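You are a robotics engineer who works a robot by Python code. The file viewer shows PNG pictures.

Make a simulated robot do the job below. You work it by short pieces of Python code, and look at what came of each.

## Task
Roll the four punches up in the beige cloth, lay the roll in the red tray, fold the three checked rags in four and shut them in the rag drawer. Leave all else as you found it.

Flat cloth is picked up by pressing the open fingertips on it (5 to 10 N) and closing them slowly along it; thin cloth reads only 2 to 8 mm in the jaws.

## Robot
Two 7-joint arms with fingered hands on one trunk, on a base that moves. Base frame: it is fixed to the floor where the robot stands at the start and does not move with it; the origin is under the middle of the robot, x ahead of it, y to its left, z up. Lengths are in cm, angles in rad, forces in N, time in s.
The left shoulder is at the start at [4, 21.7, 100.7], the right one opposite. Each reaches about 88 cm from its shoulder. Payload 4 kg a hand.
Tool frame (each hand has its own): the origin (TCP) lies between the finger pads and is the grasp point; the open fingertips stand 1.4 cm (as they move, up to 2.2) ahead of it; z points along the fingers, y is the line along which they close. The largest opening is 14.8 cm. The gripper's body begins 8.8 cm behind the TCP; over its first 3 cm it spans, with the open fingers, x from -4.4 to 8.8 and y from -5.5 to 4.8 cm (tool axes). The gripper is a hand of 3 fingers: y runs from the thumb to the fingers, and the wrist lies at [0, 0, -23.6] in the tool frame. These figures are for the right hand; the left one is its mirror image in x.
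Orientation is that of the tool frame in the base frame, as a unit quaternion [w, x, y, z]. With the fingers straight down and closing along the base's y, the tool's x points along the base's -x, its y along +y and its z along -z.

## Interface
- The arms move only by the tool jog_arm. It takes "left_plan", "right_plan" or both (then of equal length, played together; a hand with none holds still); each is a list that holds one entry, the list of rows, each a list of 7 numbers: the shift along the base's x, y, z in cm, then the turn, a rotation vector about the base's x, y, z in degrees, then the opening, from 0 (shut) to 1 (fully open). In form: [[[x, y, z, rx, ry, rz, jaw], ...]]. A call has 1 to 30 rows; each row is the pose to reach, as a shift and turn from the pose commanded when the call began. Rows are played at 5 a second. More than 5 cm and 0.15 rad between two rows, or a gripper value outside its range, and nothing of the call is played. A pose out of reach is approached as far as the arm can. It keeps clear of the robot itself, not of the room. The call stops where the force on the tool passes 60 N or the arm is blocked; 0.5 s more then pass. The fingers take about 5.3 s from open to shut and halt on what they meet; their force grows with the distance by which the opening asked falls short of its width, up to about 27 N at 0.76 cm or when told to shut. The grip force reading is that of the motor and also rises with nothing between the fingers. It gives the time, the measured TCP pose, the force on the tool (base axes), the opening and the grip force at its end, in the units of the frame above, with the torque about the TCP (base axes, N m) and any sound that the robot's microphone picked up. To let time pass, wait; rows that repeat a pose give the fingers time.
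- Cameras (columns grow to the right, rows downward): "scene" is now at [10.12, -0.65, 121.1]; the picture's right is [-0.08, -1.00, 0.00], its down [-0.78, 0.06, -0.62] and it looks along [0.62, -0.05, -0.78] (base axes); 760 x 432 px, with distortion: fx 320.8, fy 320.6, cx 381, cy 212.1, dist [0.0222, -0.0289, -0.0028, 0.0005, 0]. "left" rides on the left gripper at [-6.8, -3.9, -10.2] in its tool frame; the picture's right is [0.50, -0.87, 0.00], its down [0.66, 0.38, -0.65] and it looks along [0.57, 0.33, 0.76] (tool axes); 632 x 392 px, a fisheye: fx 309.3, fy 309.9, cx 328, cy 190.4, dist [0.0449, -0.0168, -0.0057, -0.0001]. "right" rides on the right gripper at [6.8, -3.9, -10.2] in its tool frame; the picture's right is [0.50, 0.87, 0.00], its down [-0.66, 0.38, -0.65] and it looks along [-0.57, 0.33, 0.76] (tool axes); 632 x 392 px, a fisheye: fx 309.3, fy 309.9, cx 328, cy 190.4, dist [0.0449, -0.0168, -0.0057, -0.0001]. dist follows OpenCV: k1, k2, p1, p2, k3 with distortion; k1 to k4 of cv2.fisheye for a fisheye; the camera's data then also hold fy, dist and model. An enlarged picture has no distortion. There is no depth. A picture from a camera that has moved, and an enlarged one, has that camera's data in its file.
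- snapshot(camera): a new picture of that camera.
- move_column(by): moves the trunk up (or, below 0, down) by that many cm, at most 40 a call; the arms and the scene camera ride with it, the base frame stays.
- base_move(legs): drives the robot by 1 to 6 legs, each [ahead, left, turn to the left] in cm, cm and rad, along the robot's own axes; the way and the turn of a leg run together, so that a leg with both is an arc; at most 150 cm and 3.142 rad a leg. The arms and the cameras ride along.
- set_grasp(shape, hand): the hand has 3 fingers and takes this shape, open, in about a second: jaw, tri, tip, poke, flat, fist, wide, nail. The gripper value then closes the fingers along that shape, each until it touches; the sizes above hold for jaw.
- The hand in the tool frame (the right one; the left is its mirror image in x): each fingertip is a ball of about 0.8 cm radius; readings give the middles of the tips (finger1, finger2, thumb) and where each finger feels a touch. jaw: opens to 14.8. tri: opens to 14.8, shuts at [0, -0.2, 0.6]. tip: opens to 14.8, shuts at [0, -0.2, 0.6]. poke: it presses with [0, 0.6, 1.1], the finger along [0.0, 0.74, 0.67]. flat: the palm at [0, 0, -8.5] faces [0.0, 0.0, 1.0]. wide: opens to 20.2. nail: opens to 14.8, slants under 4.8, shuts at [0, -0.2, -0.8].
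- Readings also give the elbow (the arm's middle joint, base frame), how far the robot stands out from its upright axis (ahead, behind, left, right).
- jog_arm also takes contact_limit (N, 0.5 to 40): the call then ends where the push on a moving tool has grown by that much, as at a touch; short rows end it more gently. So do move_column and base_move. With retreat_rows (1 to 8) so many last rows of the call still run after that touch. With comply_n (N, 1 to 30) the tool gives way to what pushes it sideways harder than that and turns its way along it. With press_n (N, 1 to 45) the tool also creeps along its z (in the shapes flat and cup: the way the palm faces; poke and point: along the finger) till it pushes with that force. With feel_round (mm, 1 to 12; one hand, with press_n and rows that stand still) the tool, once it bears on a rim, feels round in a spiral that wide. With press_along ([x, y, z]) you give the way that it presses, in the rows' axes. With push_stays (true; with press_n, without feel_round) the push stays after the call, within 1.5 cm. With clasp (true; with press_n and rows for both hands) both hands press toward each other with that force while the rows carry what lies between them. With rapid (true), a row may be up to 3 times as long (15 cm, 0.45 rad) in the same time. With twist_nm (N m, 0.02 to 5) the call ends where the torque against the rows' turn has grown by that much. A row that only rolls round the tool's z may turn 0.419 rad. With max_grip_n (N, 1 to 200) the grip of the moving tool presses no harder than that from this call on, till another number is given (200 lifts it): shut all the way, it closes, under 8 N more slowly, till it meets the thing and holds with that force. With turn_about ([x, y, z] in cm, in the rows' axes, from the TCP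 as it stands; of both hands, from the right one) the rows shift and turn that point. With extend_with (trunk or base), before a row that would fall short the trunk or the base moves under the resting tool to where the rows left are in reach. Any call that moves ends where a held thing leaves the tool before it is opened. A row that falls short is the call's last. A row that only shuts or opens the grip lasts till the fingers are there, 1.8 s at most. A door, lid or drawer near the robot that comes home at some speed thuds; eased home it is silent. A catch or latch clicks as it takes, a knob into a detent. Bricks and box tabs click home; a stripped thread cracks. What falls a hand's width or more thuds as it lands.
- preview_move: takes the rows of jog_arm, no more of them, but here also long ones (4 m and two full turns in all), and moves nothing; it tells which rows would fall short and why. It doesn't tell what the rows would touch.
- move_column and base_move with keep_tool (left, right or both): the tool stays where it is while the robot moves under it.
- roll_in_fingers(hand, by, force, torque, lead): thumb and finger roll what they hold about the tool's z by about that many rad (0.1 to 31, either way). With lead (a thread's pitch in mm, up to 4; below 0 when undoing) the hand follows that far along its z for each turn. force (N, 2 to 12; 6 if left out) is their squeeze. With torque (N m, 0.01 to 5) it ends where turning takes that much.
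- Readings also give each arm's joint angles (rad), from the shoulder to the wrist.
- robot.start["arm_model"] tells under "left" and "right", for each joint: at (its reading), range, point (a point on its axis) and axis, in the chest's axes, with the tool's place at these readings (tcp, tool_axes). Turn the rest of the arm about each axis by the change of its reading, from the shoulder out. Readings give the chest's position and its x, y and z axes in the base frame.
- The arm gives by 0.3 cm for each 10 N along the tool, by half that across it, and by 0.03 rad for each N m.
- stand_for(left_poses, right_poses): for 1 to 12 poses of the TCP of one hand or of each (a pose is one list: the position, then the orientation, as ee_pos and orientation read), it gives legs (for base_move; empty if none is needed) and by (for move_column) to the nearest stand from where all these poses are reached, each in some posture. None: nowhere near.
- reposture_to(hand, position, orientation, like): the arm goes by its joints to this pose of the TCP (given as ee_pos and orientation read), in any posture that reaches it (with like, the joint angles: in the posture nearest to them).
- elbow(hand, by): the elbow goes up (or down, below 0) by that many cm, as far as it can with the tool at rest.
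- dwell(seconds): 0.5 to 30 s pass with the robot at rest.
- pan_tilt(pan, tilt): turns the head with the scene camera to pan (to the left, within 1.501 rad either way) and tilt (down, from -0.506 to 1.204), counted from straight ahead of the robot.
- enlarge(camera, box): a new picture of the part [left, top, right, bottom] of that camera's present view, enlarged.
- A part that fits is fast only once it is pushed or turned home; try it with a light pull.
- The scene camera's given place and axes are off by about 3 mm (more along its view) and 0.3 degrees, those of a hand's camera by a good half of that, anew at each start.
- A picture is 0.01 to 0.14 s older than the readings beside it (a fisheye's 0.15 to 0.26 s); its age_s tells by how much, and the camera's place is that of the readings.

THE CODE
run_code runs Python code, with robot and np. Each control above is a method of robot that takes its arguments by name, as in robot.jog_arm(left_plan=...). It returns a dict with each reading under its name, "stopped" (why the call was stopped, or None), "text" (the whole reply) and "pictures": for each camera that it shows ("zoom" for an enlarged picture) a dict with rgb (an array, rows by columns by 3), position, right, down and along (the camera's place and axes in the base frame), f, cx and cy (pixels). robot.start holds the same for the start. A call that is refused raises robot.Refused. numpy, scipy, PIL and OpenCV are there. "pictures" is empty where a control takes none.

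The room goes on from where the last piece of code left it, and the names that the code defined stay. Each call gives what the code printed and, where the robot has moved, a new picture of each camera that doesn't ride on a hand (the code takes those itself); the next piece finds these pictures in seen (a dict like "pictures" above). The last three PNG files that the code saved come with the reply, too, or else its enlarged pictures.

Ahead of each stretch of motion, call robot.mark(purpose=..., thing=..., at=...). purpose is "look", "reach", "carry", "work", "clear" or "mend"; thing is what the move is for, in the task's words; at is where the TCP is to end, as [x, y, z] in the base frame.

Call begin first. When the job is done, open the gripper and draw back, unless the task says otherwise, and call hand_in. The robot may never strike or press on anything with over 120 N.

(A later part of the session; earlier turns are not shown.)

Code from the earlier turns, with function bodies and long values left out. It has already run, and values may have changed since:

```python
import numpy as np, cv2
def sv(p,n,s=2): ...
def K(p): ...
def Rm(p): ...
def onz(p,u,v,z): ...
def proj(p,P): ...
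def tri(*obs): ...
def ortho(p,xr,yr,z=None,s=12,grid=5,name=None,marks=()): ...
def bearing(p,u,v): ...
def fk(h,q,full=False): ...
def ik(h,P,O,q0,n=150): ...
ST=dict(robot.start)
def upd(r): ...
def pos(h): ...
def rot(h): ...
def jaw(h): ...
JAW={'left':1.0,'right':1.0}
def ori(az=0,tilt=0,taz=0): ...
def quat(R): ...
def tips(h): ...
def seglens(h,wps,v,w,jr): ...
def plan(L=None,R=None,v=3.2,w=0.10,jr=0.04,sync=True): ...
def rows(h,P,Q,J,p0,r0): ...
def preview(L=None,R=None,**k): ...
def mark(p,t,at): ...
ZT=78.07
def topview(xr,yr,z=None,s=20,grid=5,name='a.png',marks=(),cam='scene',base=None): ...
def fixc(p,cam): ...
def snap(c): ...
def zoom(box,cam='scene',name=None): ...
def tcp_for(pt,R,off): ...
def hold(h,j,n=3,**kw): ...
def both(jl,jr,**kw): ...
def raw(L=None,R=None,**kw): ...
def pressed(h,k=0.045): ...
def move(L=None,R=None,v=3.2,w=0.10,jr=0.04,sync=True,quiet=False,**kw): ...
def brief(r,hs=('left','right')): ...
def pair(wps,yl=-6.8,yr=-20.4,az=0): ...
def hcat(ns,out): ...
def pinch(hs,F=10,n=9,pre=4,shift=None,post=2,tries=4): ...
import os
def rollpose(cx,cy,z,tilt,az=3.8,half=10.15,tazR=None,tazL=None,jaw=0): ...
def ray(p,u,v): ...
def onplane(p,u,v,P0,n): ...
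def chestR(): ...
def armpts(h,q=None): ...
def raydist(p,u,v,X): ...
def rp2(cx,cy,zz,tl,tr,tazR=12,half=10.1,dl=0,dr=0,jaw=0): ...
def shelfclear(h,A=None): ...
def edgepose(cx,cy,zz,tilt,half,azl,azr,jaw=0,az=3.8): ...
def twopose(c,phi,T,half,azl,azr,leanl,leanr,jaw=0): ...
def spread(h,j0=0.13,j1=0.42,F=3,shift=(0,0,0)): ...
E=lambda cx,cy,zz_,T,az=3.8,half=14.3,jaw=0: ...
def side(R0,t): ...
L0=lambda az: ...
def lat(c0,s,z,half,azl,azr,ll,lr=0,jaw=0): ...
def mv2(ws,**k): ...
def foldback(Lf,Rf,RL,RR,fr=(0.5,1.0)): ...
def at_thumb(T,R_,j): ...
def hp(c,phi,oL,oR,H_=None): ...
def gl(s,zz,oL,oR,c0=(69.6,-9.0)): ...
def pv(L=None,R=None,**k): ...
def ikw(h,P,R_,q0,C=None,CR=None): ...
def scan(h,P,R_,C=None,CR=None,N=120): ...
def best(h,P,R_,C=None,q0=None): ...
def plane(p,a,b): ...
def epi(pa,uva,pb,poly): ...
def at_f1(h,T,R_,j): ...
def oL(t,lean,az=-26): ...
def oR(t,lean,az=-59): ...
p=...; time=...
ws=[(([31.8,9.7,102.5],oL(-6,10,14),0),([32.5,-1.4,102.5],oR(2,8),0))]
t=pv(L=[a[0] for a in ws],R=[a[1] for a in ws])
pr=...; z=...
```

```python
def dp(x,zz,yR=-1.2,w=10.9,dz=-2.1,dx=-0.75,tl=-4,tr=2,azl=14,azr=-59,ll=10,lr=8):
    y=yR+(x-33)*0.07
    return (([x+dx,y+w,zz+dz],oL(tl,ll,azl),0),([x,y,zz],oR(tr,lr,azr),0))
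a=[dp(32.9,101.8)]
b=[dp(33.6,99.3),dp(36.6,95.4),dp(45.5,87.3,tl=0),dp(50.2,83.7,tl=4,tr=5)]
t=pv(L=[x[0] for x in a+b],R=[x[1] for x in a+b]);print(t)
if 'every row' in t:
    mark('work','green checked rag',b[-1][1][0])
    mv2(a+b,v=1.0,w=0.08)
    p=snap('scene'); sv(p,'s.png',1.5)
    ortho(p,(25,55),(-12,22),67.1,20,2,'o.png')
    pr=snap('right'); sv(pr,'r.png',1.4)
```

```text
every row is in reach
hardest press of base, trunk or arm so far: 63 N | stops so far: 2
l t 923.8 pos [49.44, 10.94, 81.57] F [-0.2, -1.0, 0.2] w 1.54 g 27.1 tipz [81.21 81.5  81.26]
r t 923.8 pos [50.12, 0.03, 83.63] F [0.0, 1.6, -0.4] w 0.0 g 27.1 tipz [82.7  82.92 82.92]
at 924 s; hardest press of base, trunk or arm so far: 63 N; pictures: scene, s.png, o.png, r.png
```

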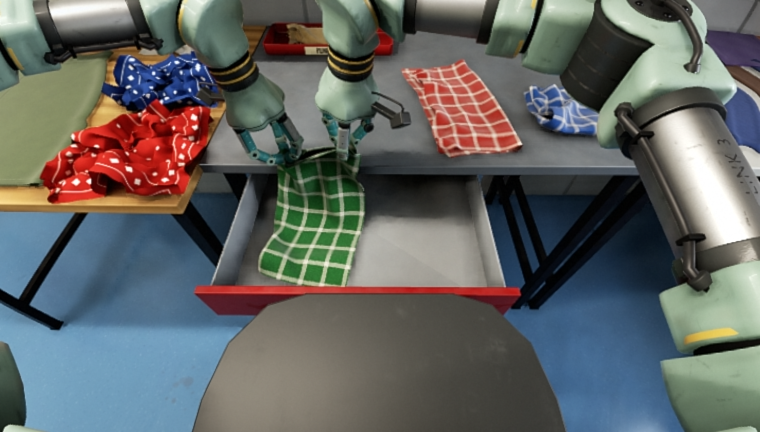

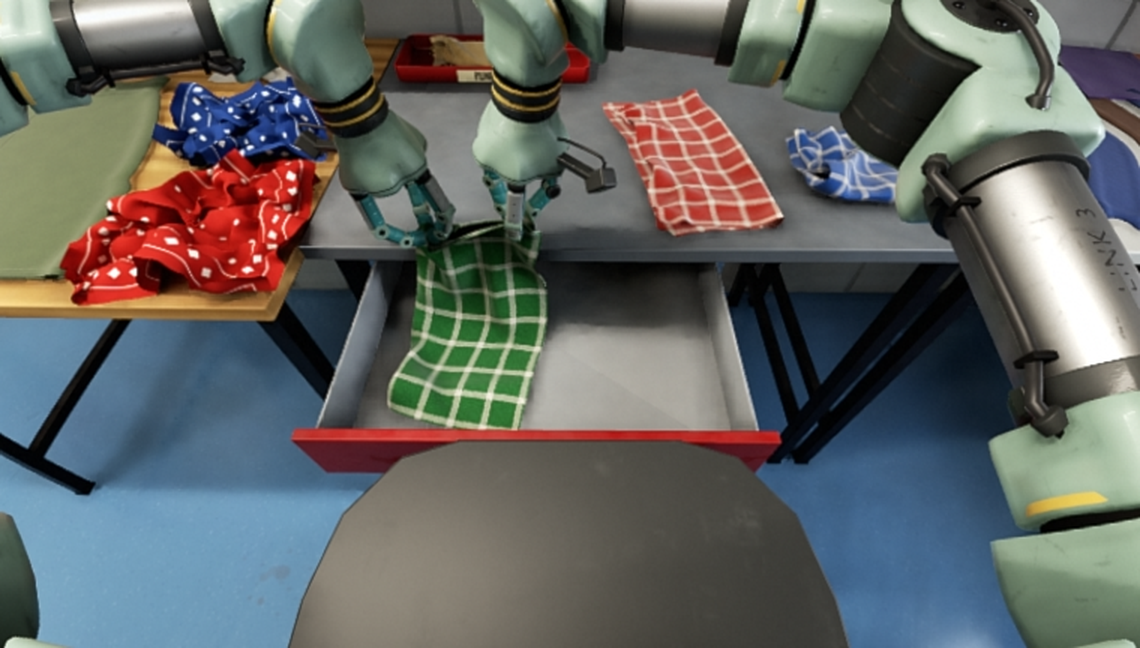

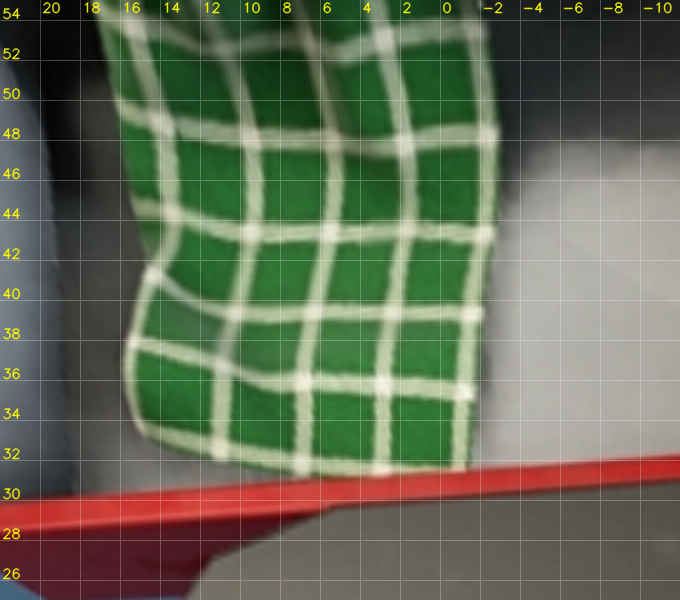

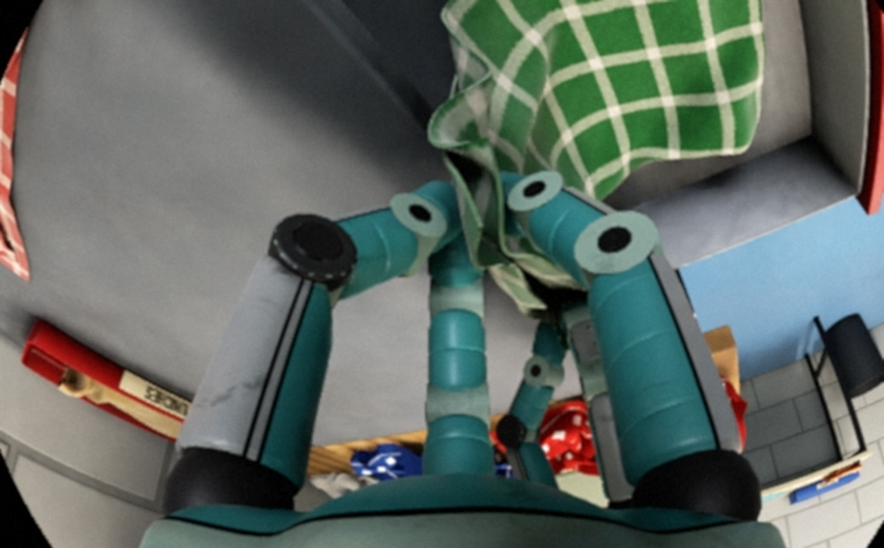

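```python
ws=foldback([35.0,12.0,69.5],[34.0,1.2,69.3],oL(-3,8,14),oR(-15,8))
t=pv(L=[x[0] for x in ws],R=[x[1] for x in ws]);print(t)
if 'every row' in t:
    mark('work','green checked rag',[34,1.2,69.3])
    mv2(ws,v=1.4,contact_limit=8)
    p=snap('scene'); sv(p,'s.png',1.5)
    pr=snap('right'); sv(pr,'r.png',1.4)
    pl_=snap('left'); sv(pl_,'l.png',1.4)
```

```text
every row is in reach
hardest press of base, trunk or arm so far: 63 N | stops so far: 2
l t 933.0 pos [35.06, 11.96, 69.61] F [0.4, 0.4, 0.0] w 1.54 g 27.7 tipz [69.32 69.55 69.17]
r t 933.0 pos [34.06, 1.15, 69.5] F [1.5, 1.9, 2.4] w 0.0 g 26.5 tipz [69.   68.67 68.72]
at 933 s; hardest press of base, trunk or arm so far: 63 N; pictures: scene, s.png, r.png, l.png
```

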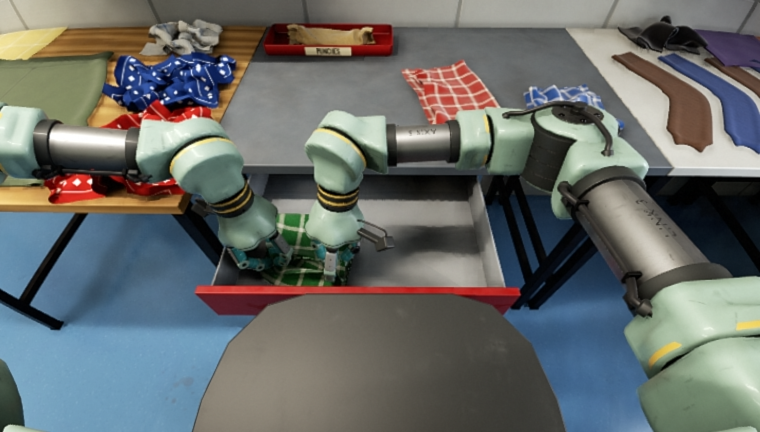

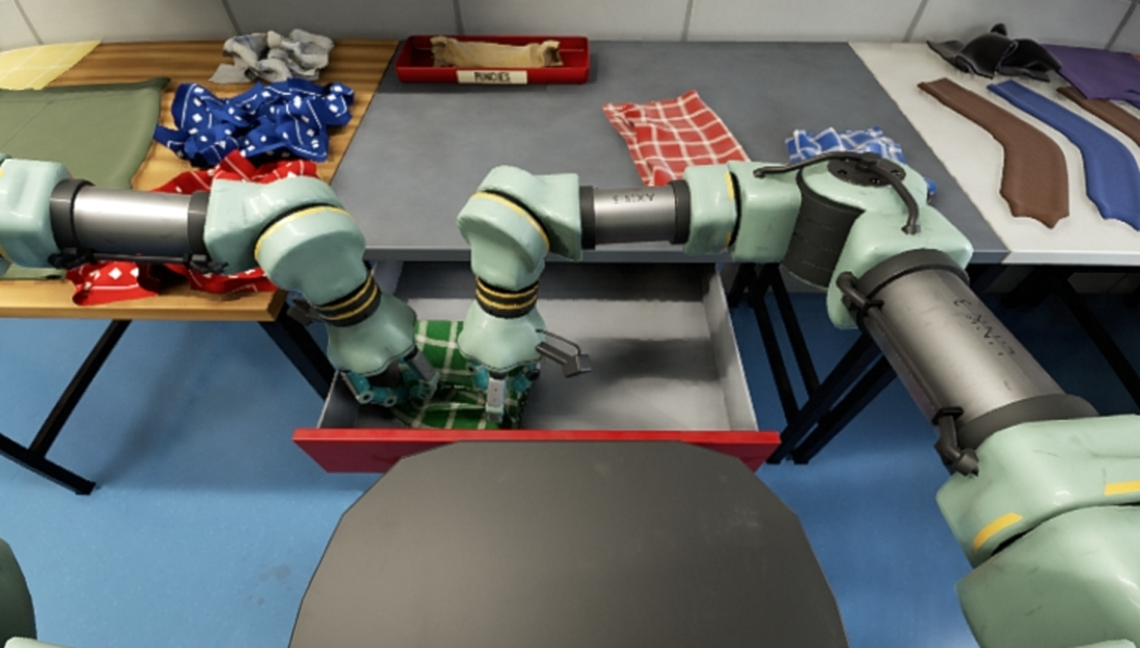

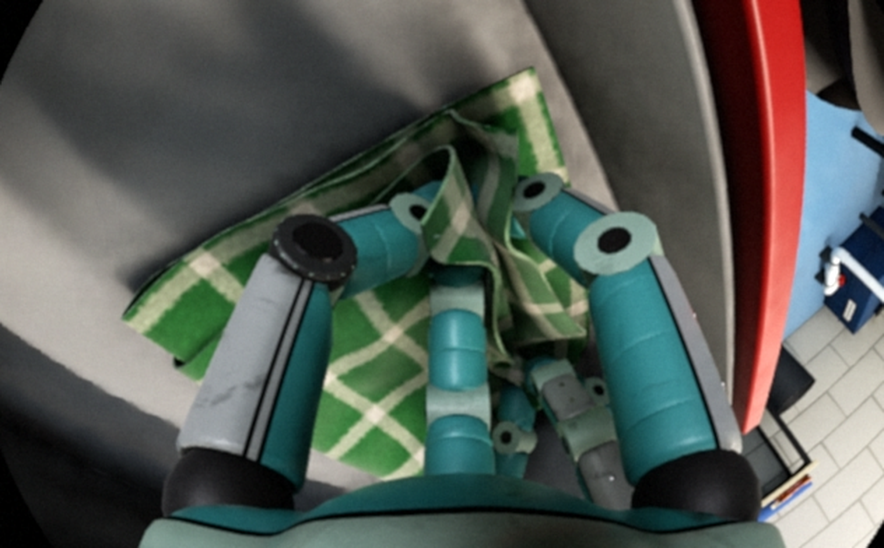

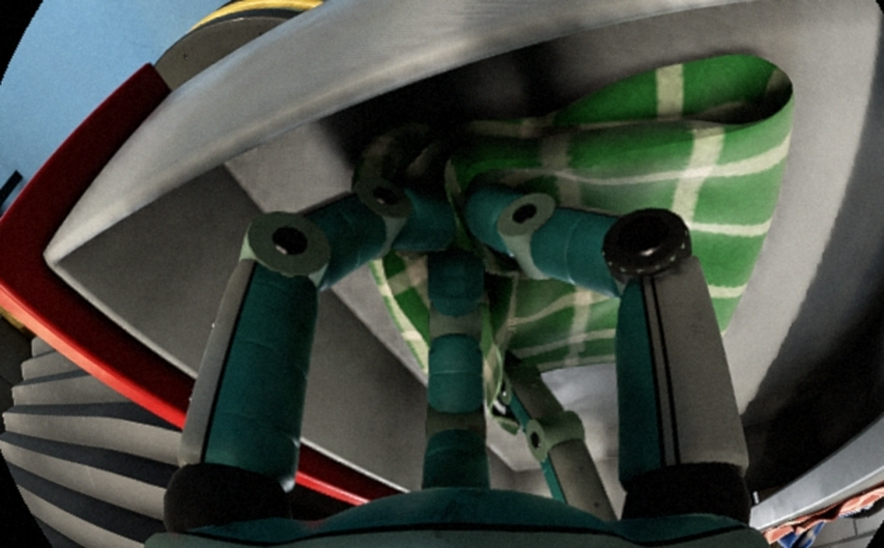

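```python
ortho(pr,(26,52),(-8,14),67.4,24,2,'ro.png',marks=[t[:2] for t in tips('right')])
ortho(pl_,(26,52),(-2,20),67.6,24,2,'lo.png',marks=[t[:2] for t in tips('left')])
hcat(['lo.png','ro.png'],'h.png');os.remove('lo.png');os.remove('ro.png')
z=zoom([215,195,385,295],'scene','z.png')
```

```text
at 933 s; hardest press of base, trunk or arm so far: 63 N; pictures: h.png, z.png
```

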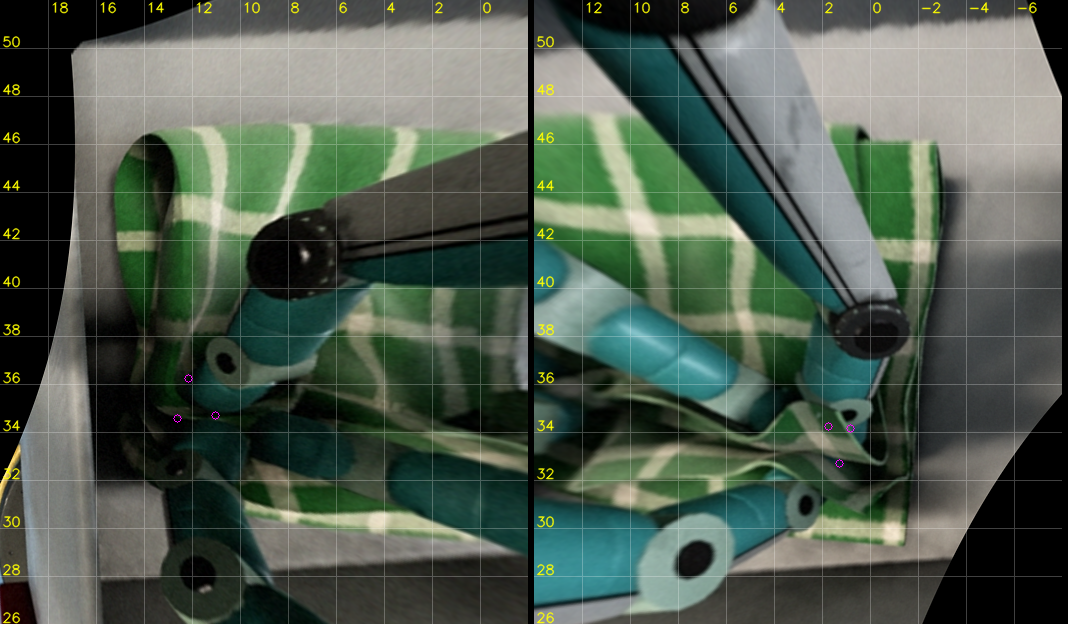

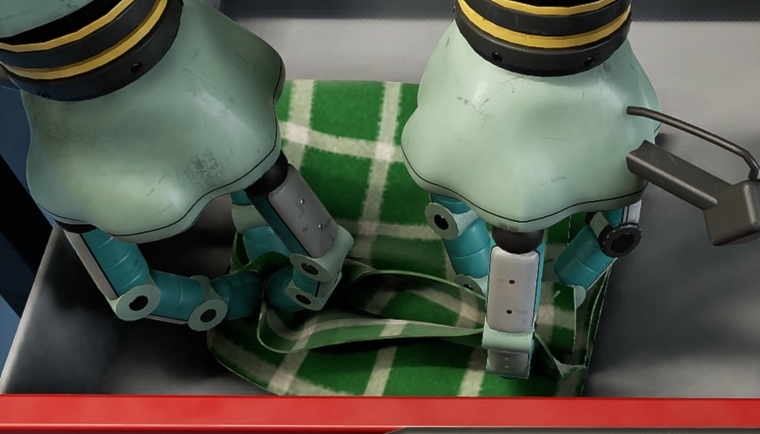

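```python
mark('clear','green checked rag',[35,1,82])
PL,PR=pos('left'),pos('right');RL,RR=rot('left'),rot('right')
JAW['left']=0.11;JAW['right']=0.03
move(L=[(PL+[-0.5,0,-0.45],RL,0.16,3),(PL+[-1.2,-0.2,-0.5],RL,0.30,5)],R=[(PR+[-0.1,0,0],RR,0.10,3),(PR+[-0.1,0,0.1],RR,0.2,5)])
pr=snap('right'); sv(pr,'r0.png',1.2)
move(L=[(PL+[-1.2,-0.2,3],RL,0.30),(PL+[1,-1,13],RL,0.30)],R=[(PR+[0,0,3.5],RR,0.2),(PR+[2,-3,13],oR(-5,8),0.22)],v=2.0)
z=zoom([215,185,385,295],'scene','z.png')
pl_=snap('left'); sv(pl_,'l.png',1.2)
pr=snap('right'); sv(pr,'r.png',1.2);hcat(['l.png','r.png'],'h.png');os.remove('l.png');os.remove('r.png')
```

```text
hardest press of base, trunk or arm so far: 63 N | stops so far: 2
l t 936.1 pos [33.87, 11.77, 69.0] F [-0.1, 0.5, -0.3] w 2.64 g 1.5 tipz [68.32 68.76 68.31]
r t 936.1 pos [34.0, 1.17, 69.45] F [0.8, 1.6, -0.1] w 2.97 g 0.0 tipz [69.4  68.79 68.29]
hardest press of base, trunk or arm so far: 63 N | stops so far: 2
l t 938.3 pos [36.04, 11.06, 82.67] F [0.2, 0.8, -0.8] w 4.47 g 0.0 tipz [81.79 82.55 81.98]
r t 938.3 pos [36.06, -1.82, 82.44] F [0.5, 1.5, -0.4] w 3.17 g 0.1 tipz [82.1  81.98 81.45]
at 938 s; hardest press of base, trunk or arm so far: 63 N; pictures: scene, r0.png, z.png, h.png
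```

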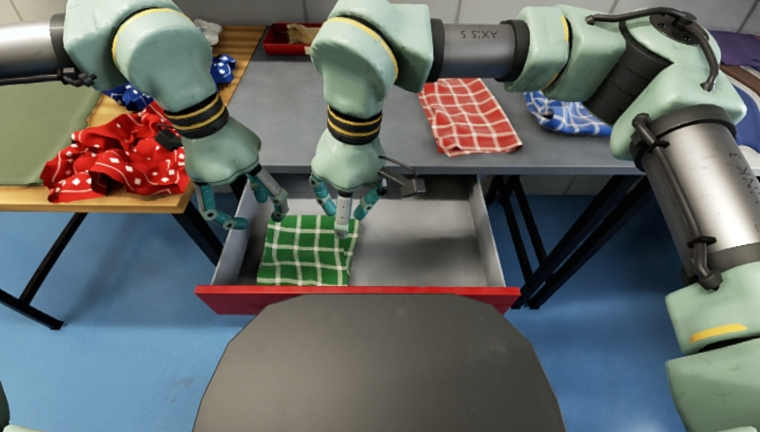

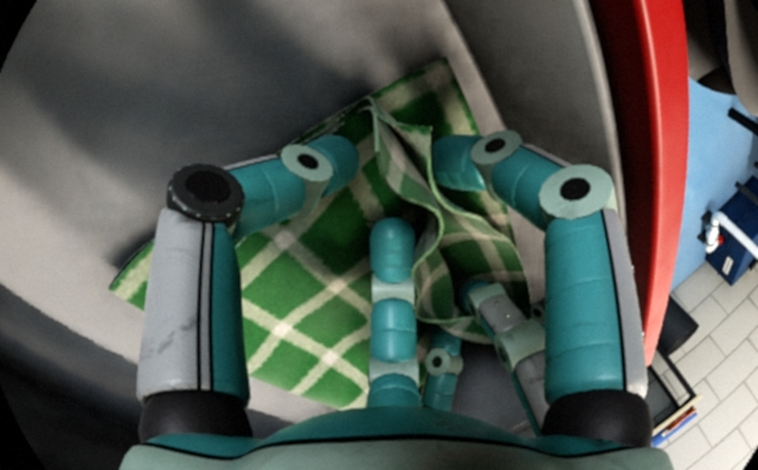

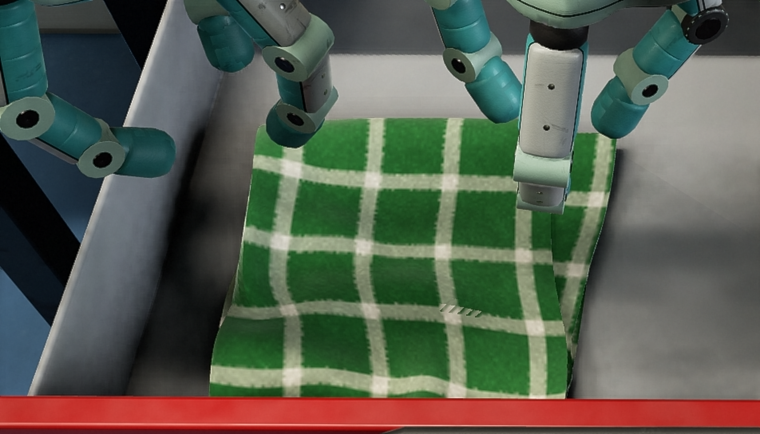

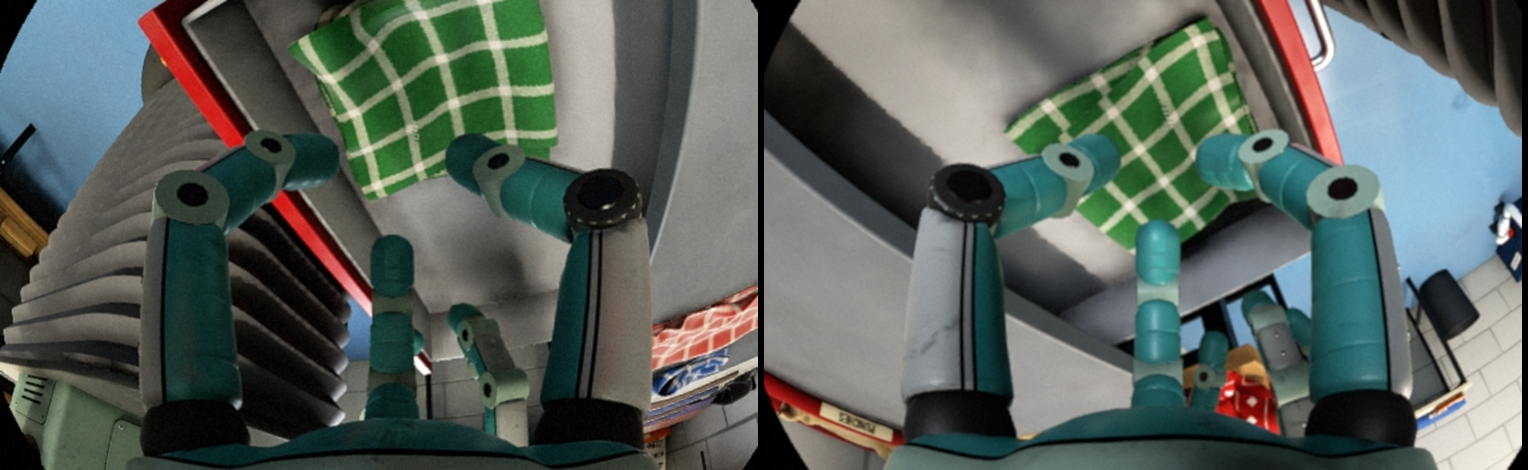

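```python
Rw=[([46,-17,87],ori(-10,0,0),0.26),([60.3,-31.7,85],ori(44),0.30)]
Lw=[([38,2,86],ori(35,10,4),0.36),([42,-13,86],ori(63,32,4),0.5)]
t=pv(L=Lw,R=Rw);print(t)
if 'every row' in t:
    mark('reach','red checked rag',[60.3,-31.7,85])
    move(L=Lw,R=Rw,v=3.0,w=0.11)
    pr=snap('right'); sv(pr,'r.png',1.3)
    pl_=snap('left'); sv(pl_,'l.png',1.3)
    ortho(pr,(50,72),(-38,-12),78.8,28,2,'ro.png',marks=[t[:2] for t in tips('right')])
```

```text
every row is in reach
hardest press of base, trunk or arm so far: 63 N | stops so far: 2
l t 943.0 pos [41.98, -13.23, 85.96] F [0.1, 0.9, -2.8] w 7.33 g 0.0 tipz [83.08 86.53 86.79]
r t 943.0 pos [60.34, -31.78, 84.99] F [0.1, 1.1, 0.2] w 4.33 g 0.0 tipz [84.43 84.39 84.42]
at 943 s; hardest press of base, trunk or arm so far: 63 N; pictures: scene, r.png, l.png, ro.png
```

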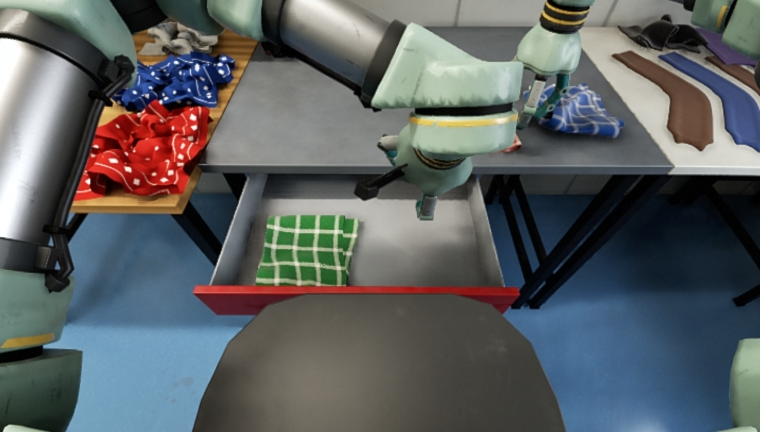

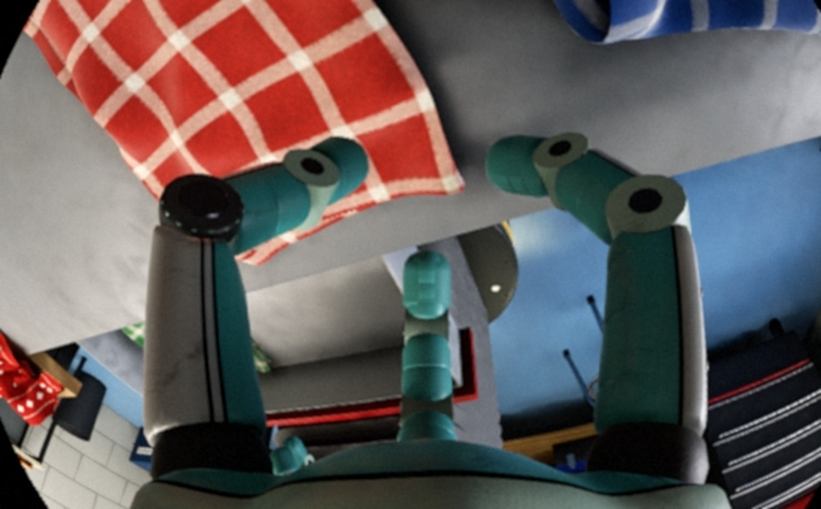

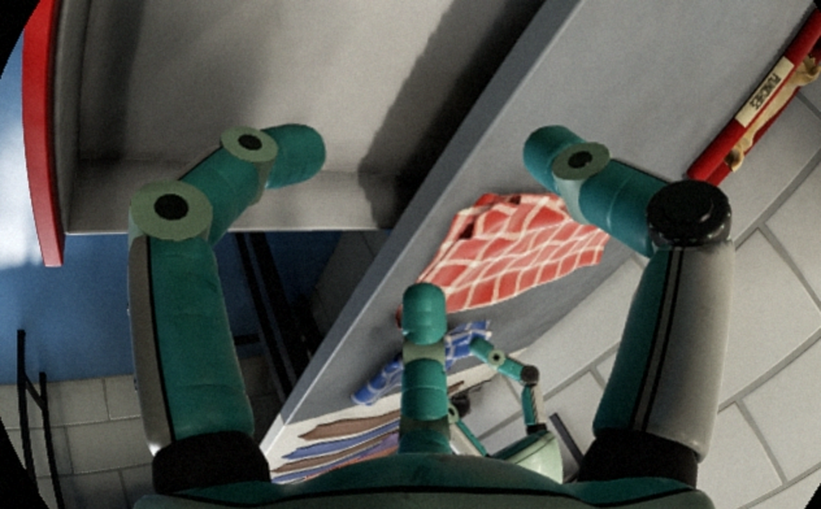

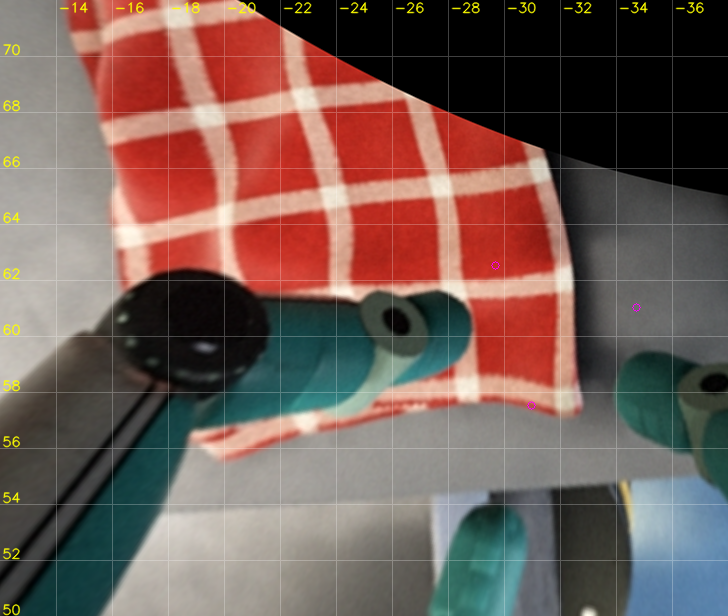

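```python
move(R=[([60.75,-31.05,79.9],ori(38),0.30)],v=1.8,quiet=True)
pinch(['right'],n=11)
pr=snap('right'); sv(pr,'r0.png',1.3)
print(ST['right_gripper_width'])
```

```text
hardest press of base, trunk or arm so far: 63 N | stops so far: 2
r t 949.8 pos [60.78, -30.87, 79.23] F [1.0, 1.9, 10.0] w 1.89 g 27.0 tipz [79.04 79.11 79.09]
right [[0.95, 0.36, 0.19], [-0.7, 0.1, 0.12], [-0.01, -0.96, 0.15]]
1.89
at 950 s; hardest press of base, trunk or arm so far: 63 N; pictures: scene, r0.png
```

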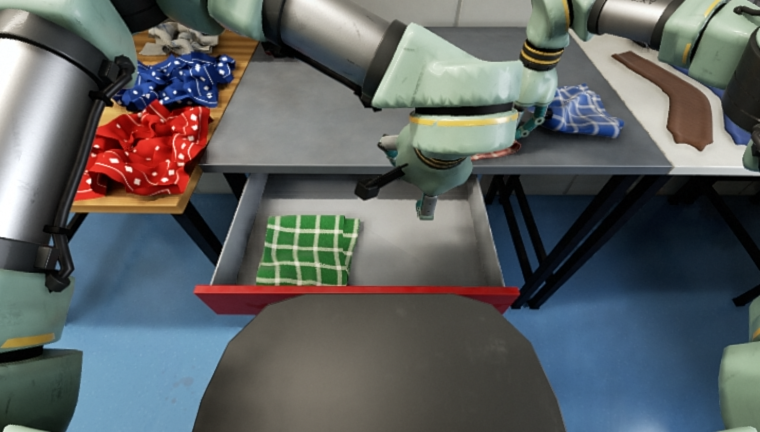

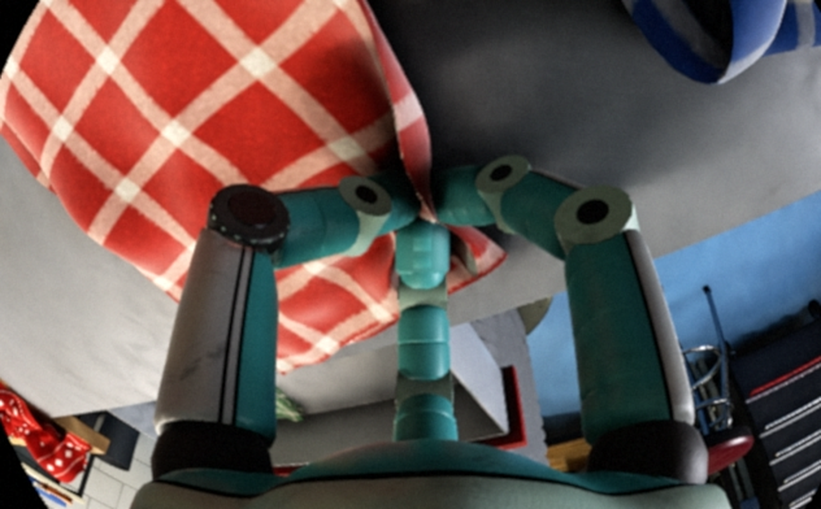

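```python
OSL=ori(64,43,4)
Rw=[([60.3,-30.9,80.0],ori(38),0),([53.7,-31.3,80.1],oR(0,10,38),0)]
Lw=[([43,-15,84],ori(64,36,4),0.55),at_f1('left',[44,-19.5,76.0],OSL,0.62)]
t=pv(L=Lw,R=Rw);print(t)
if 'every row' in t:
    mark('work','red checked rag',[53.7,-31.3,80.1])
    move(L=Lw,R=Rw,v=1.6)
    print(tips('left').round(1),ST['left_joint angles'])
    pr=snap('right'); sv(pr,'r.png',1.4)
    pl_=snap('left'); sv(pl_,'l.png',1.4)
    zl=zoom([270,30,440,230],'left','zl.png')
```

```text
every row is in reach
hardest press of base, trunk or arm so far: 63 N | stops so far: 2
l t 952.5 pos [47.59, -19.15, 80.08] F [0.6, 1.2, -2.7] w 8.95 g 0.0 tipz [76.06 81.4  81.56]
r t 952.5 pos [53.62, -31.44, 80.04] F [0.7, 0.8, -0.5] w 1.8 g 27.8 tipz [79.69 80.01 79.98]
[[ 44.2 -19.3  76.1]
 [ 50.3 -23.7  81.4]
 [ 49.6 -14.4  81.6]] [1.909, -0.202, -1.963, 1.824, -2.56, 1.684, 2.684]
at 952 s; hardest press of base, trunk or arm so far: 63 N; pictures: scene, r.png, l.png, zl.png
```

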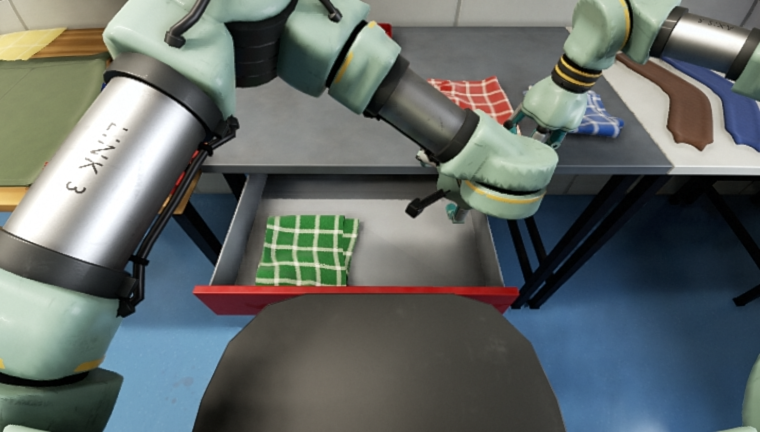

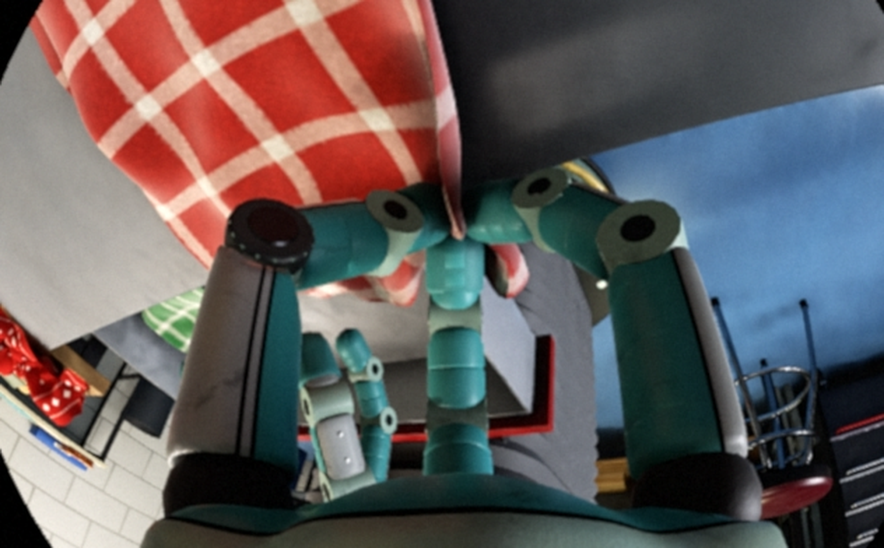

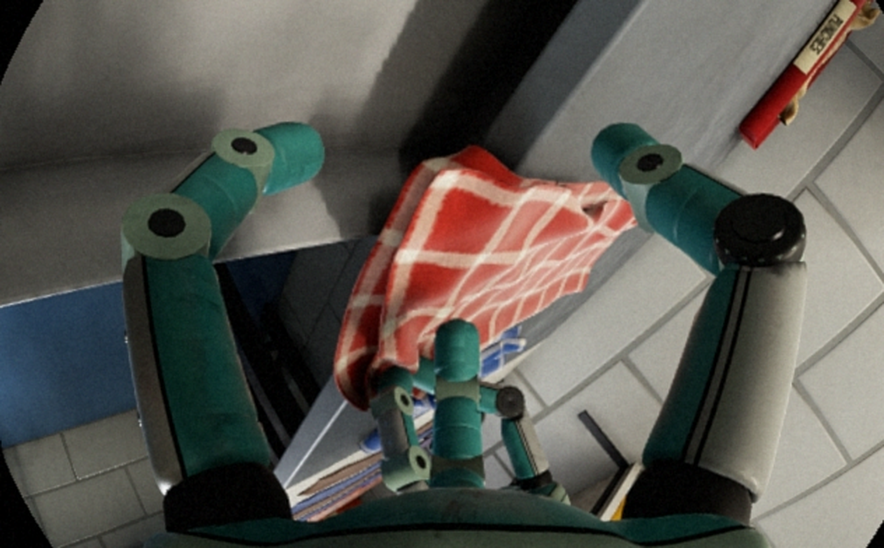

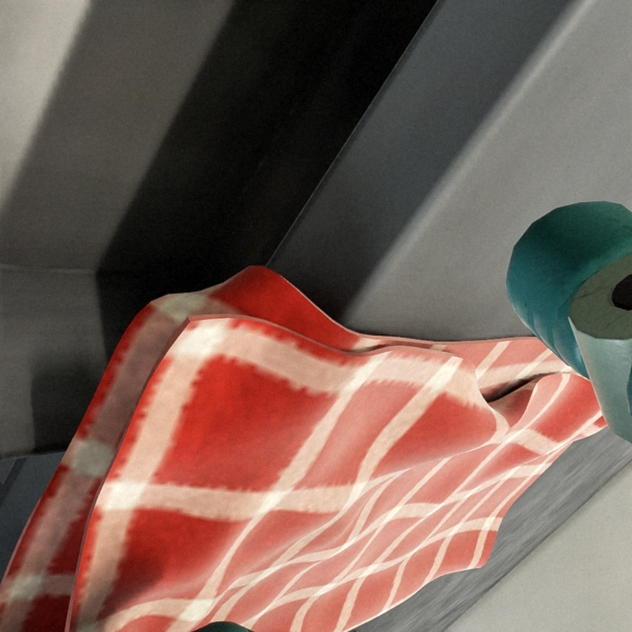

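```python
print('edge crossing',onz(zl,345,328,ZT).round(2),onz(zl,560,20,ZT).round(2))
for uv in[(190,317),(152,303),(255,266),(75,450)]:
    print(uv,[onz(zl,*uv,zz).round(1) for zz in(75,76,77,78)])
```

```text
edge crossing [ 52.54 -18.11  78.07] [ 51.72 -12.13  78.07]
(190, 317) [array([ 52.5, -20.4,  75. ]), array([ 51. , -19.7,  76. ]), array([ 49.4, -19. ,  77. ]), array([ 47.9, -18.2,  78. ])]
(152, 303) [array([ 51.1, -20.2,  75. ]), array([ 49.7, -19.5,  76. ]), array([ 48.3, -18.7,  77. ]), array([ 46.9, -18. ,  78. ])]
(255, 266) [array([ 53.5, -18.9,  75. ]), array([ 51.9, -18.3,  76. ]), array([ 50.3, -17.8,  77. ]), array([ 48.6, -17.2,  78. ])]
(75, 450) [array([ 51.6, -24.5,  75. ]), array([ 50.1, -23.3,  76. ]), array([ 48.7, -22.2,  77. ]), array([ 47.2, -21. ,  78. ])]
at 952 s; hardest press of base, trunk or arm so far: 63 N; pictures: none, as the robot has not moved
```

```python
mark('reach','red checked rag',[51.2,-21,79.5])
move(L=[at_f1('left',[46.8,-20.8,74.4],OSL,0.66)],v=1.4)
zl2=zoom([270,20,440,220],'left','zl2.png')
pl_=snap('left'); sv(pl_,'l.png',1.4)
```

```text
hardest press of base, trunk or arm so far: 63 N | stops so far: 2
l t 953.6 pos [50.52, -20.55, 78.75] F [0.4, 0.5, -2.4] w 9.61 g 0.1 tipz [74.56 80.22 80.22]
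at 954 s; hardest press of base, trunk or arm so far: 63 N; pictures: scene, zl2.png, l.png
```

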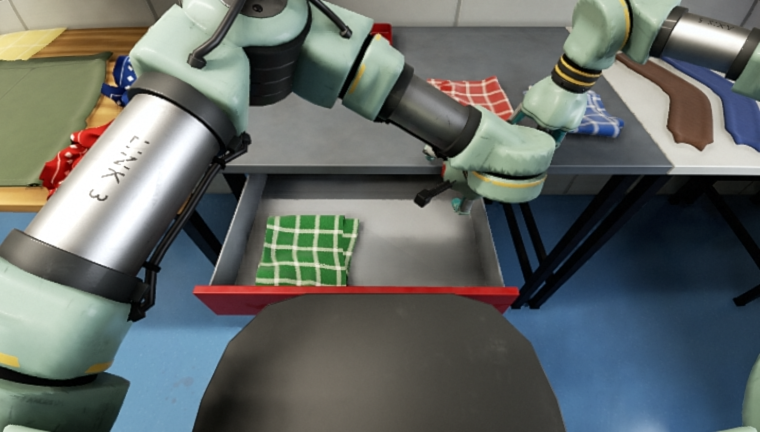

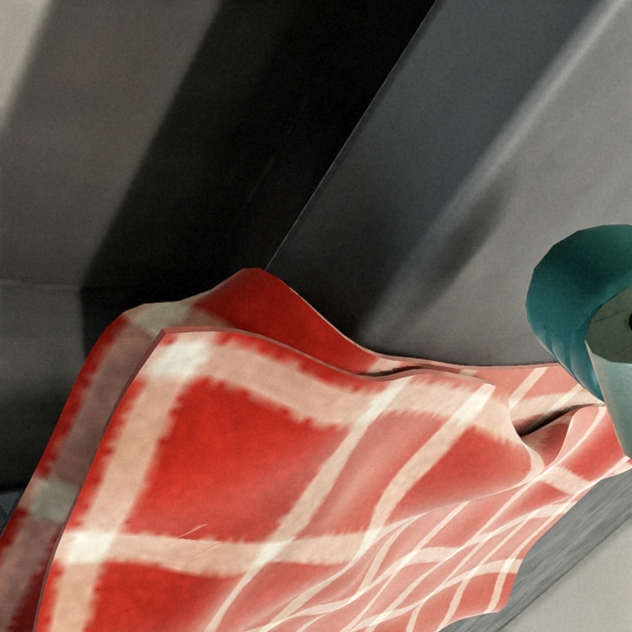

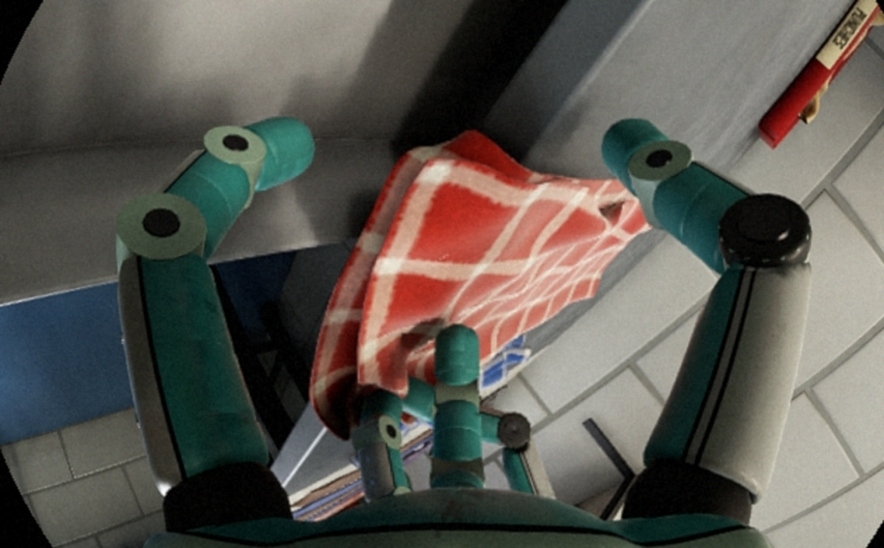

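```python
for nm,a,b in[('top corner',(190,317),(163,329)),('bottom dog-ear',(152,303),(124,313)),('bottom side',(255,266),(252,268)),('bottom cross2',(92,458),(52,498)),('top cross2',(120,495),(92,548))]:
    print(nm,tri((zl,*a),(zl2,*b)))
print('table edge',onz(zl2,610,15,ZT).round(2),onz(zl2,400,295,ZT).round(2))
zr=zoom([200,190,320,260],'right','zr.png')
```

```text
top corner (array([ 48.92, -18.76,  77.34]), [0.05, 0.05])
bottom dog-ear (array([ 50.5 , -19.92,  75.4 ]), [0.03, 0.03])
bottom side (array([ 52.8 , -18.69,  75.43]), [0.02, 0.02])
bottom cross2 (array([ 49.8 , -22.83,  76.68]), [0.01, 0.01])
top cross2 (array([ 50.73, -23.57,  77.23]), [0.05, 0.05])
table edge [ 52.19 -13.02  78.07] [ 52.51 -17.22  78.07]
at 954 s; hardest press of base, trunk or arm so far: 63 N; pictures: zr.png
```

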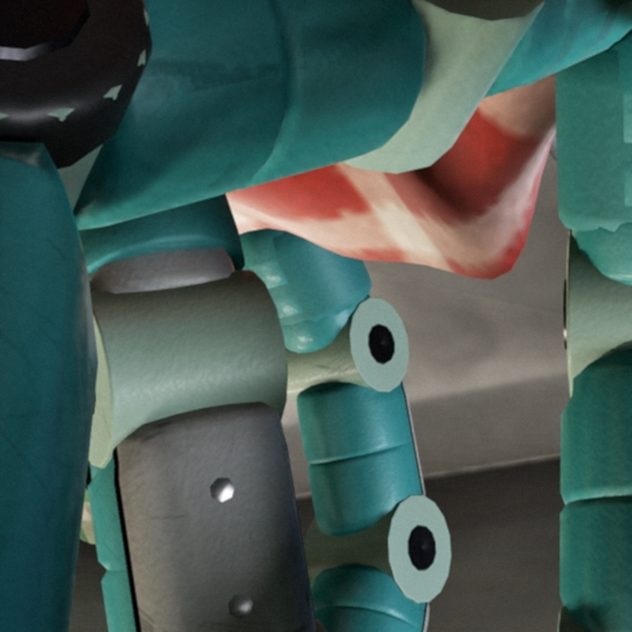

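```python
Lw=[at_f1('left',[49.3,-21.2,74.0],OSL,0.65)+(3,),at_f1('left',[51.4,-21.3,74.15],OSL,0.65)+(3,),at_f1('left',[51.5,-21.3,75.8],OSL,0.59)+(3,),at_f1('left',[51.35,-21.1,77.6],OSL,0.46)+(4,)]
Rw=[([53.6,-31.7,80.1],oR(0,12,26),0,w[3]) for w in Lw]
t=pv(L=Lw,R=Rw);print(t)
if 'every row' in t:
    move(L=Lw,R=Rw,v=1.6)
    print(tips('left').round(2))
    pl_=snap('left'); sv(pl_,'l.png',1.4)
```

```text
every row is in reach
hardest press of base, trunk or arm so far: 63 N | stops so far: 2
l t 956.7 pos [54.03, -20.95, 80.87] F [0.9, 1.4, -3.4] w 6.75 g 0.0 tipz [77.65 81.83 81.87]
r t 956.7 pos [53.62, -31.67, 80.03] F [0.5, 1.3, -0.7] w 1.8 g 27.1 tipz [79.63 80.03 79.98]
[[ 51.46 -21.18  77.65]
 [ 56.19 -24.46  81.83]
 [ 55.68 -17.14  81.87]]
at 957 s; hardest press of base, trunk or arm so far: 63 N; pictures: scene, l.png
```

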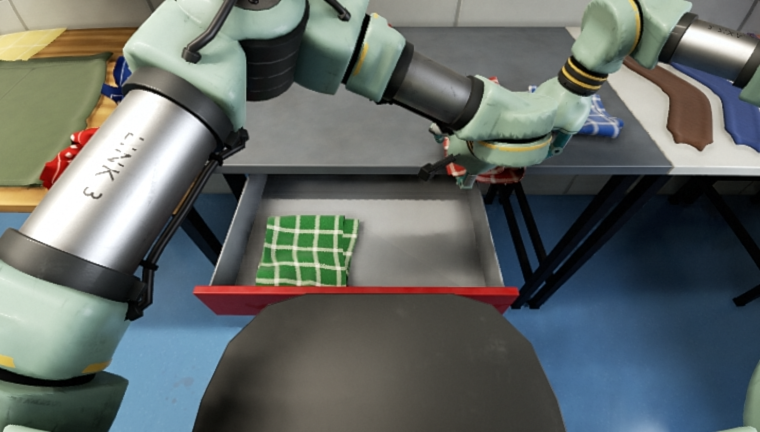

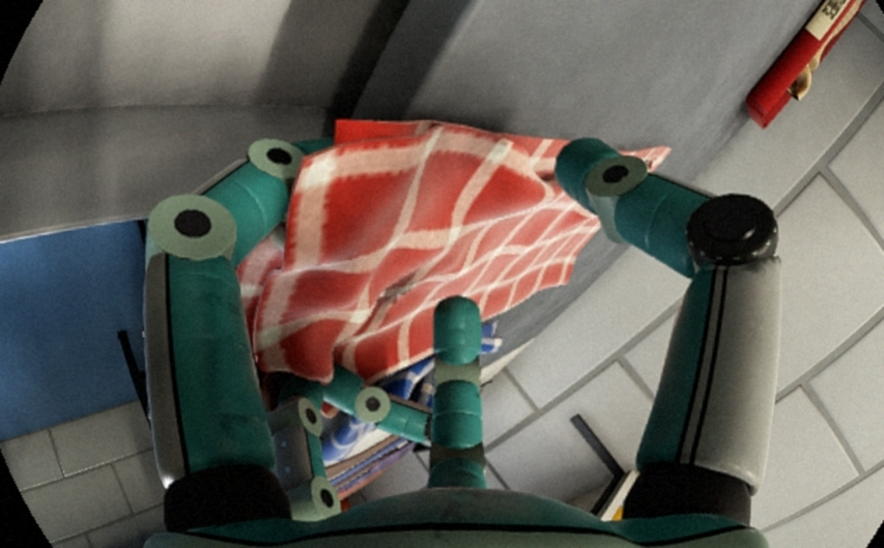

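```python
Lw=[at_f1('left',[51.5,-21.1,78.6],OSL,0.3)+(5,),at_f1('left',[51.5,-21.1,78.9],OSL,0.0)+(9,)]
move(L=Lw,max_grip_n=200,quiet=True)
raw(L=[[0,0,0,0,0,0,0]]*2)
print(ST['left_fingertips'])
pl_=snap('left'); sv(pl_,'l0.png',1.3)
ws=[(([51.9,-21.1,86],oL(37,0,64),0),([53.2,-31.6,86],oR(0,11,22),0)),
    (([51.6,-19.5,98],oL(26,4,64),0),([52.2,-30,97.3],oR(0,10,8),0)),
    (([47,-15,109.5],oL(14,8,64),0),([47.7,-25.6,108],oR(-3,10,-4),0)),
    (([40,-10.5,108.5],oL(7,8,64),0),([40.7,-21.2,106.8],oR(-5,10,-6),0)),
    (([34.3,-8.7,102.8],oL(2,8,64),0),([35.0,-19.4,101],oR(-6,10,-6),0))]
t=pv(L=[a[0] for a in ws],R=[a[1] for a in ws]);print(t)
```

```text
hardest press of base, trunk or arm so far: 63 N | stops so far: 2
l t 960.4 pos [51.68, -21.07, 79.9] F [0.7, 0.9, -2.8] w 0.97 g 26.9 tipz [78.95 80.17 79.95]
[[-0.63, 0.73, 0.45], [0.64, -0.13, 0.2], [-0.04, -0.84, 0.29]]
every row is in reach
at 960 s; hardest press of base, trunk or arm so far: 63 N; pictures: scene, l0.png
```

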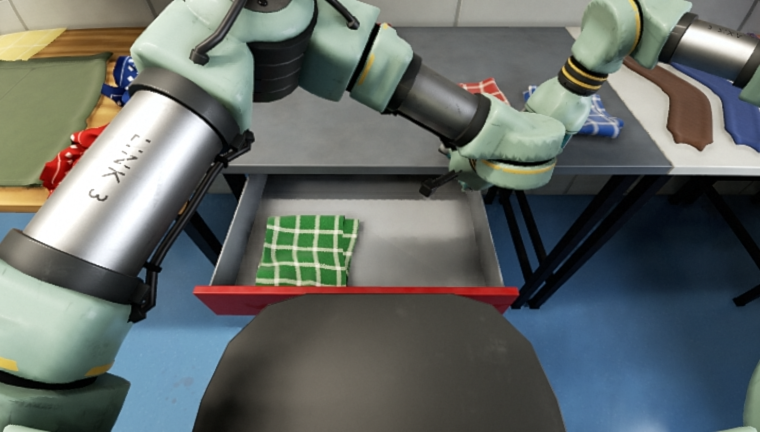

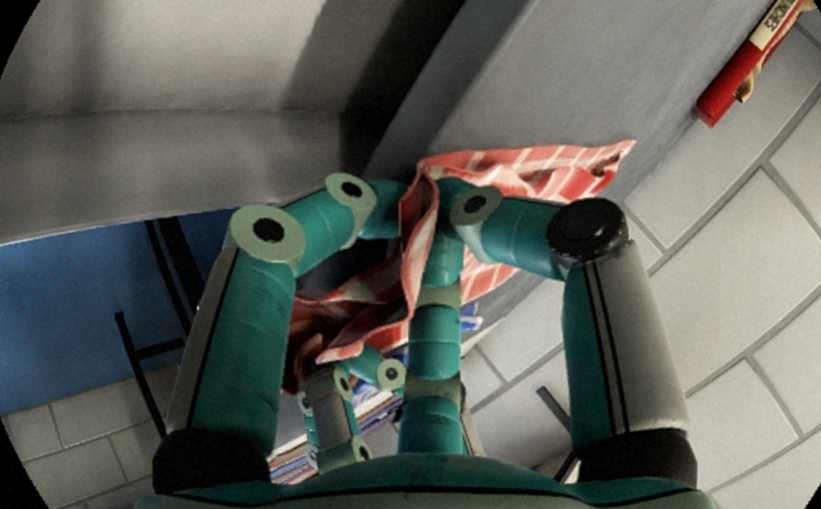

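```python
ws=ws[:3]+[(([41,-10.5,109],oL(7,8,64),0),([41.7,-21.2,107.3],oR(-5,10,-6),0)),(([35.3,-8.3,106.5],oL(2,8,64),0),([36.0,-19.0,104.8],oR(-6,10,-6),0))]
mark('carry','red checked rag',[36,-19,104.8])
mv2(ws,v=1.9)
time.sleep(1.8)
p=snap('scene'); sv(p,'s.png',1.5)
pr=snap('right'); sv(pr,'r.png',1.4)
pl_=snap('left'); sv(pl_,'l.png',1.4)
```

```text
hardest press of base, trunk or arm so far: 63 N | stops so far: 2
l t 965.8 pos [35.31, -8.27, 106.55] F [0.4, 0.1, -1.2] w 0.95 g 27.0 tipz [106.3  106.4  106.17]
r t 965.8 pos [36.02, -19.07, 104.85] F [0.5, 1.2, -0.7] w 1.78 g 26.8 tipz [104.56 104.85 104.59]
at 967 s; hardest press of base, trunk or arm so far: 63 N; pictures: scene, s.png, r.png, l.png
```

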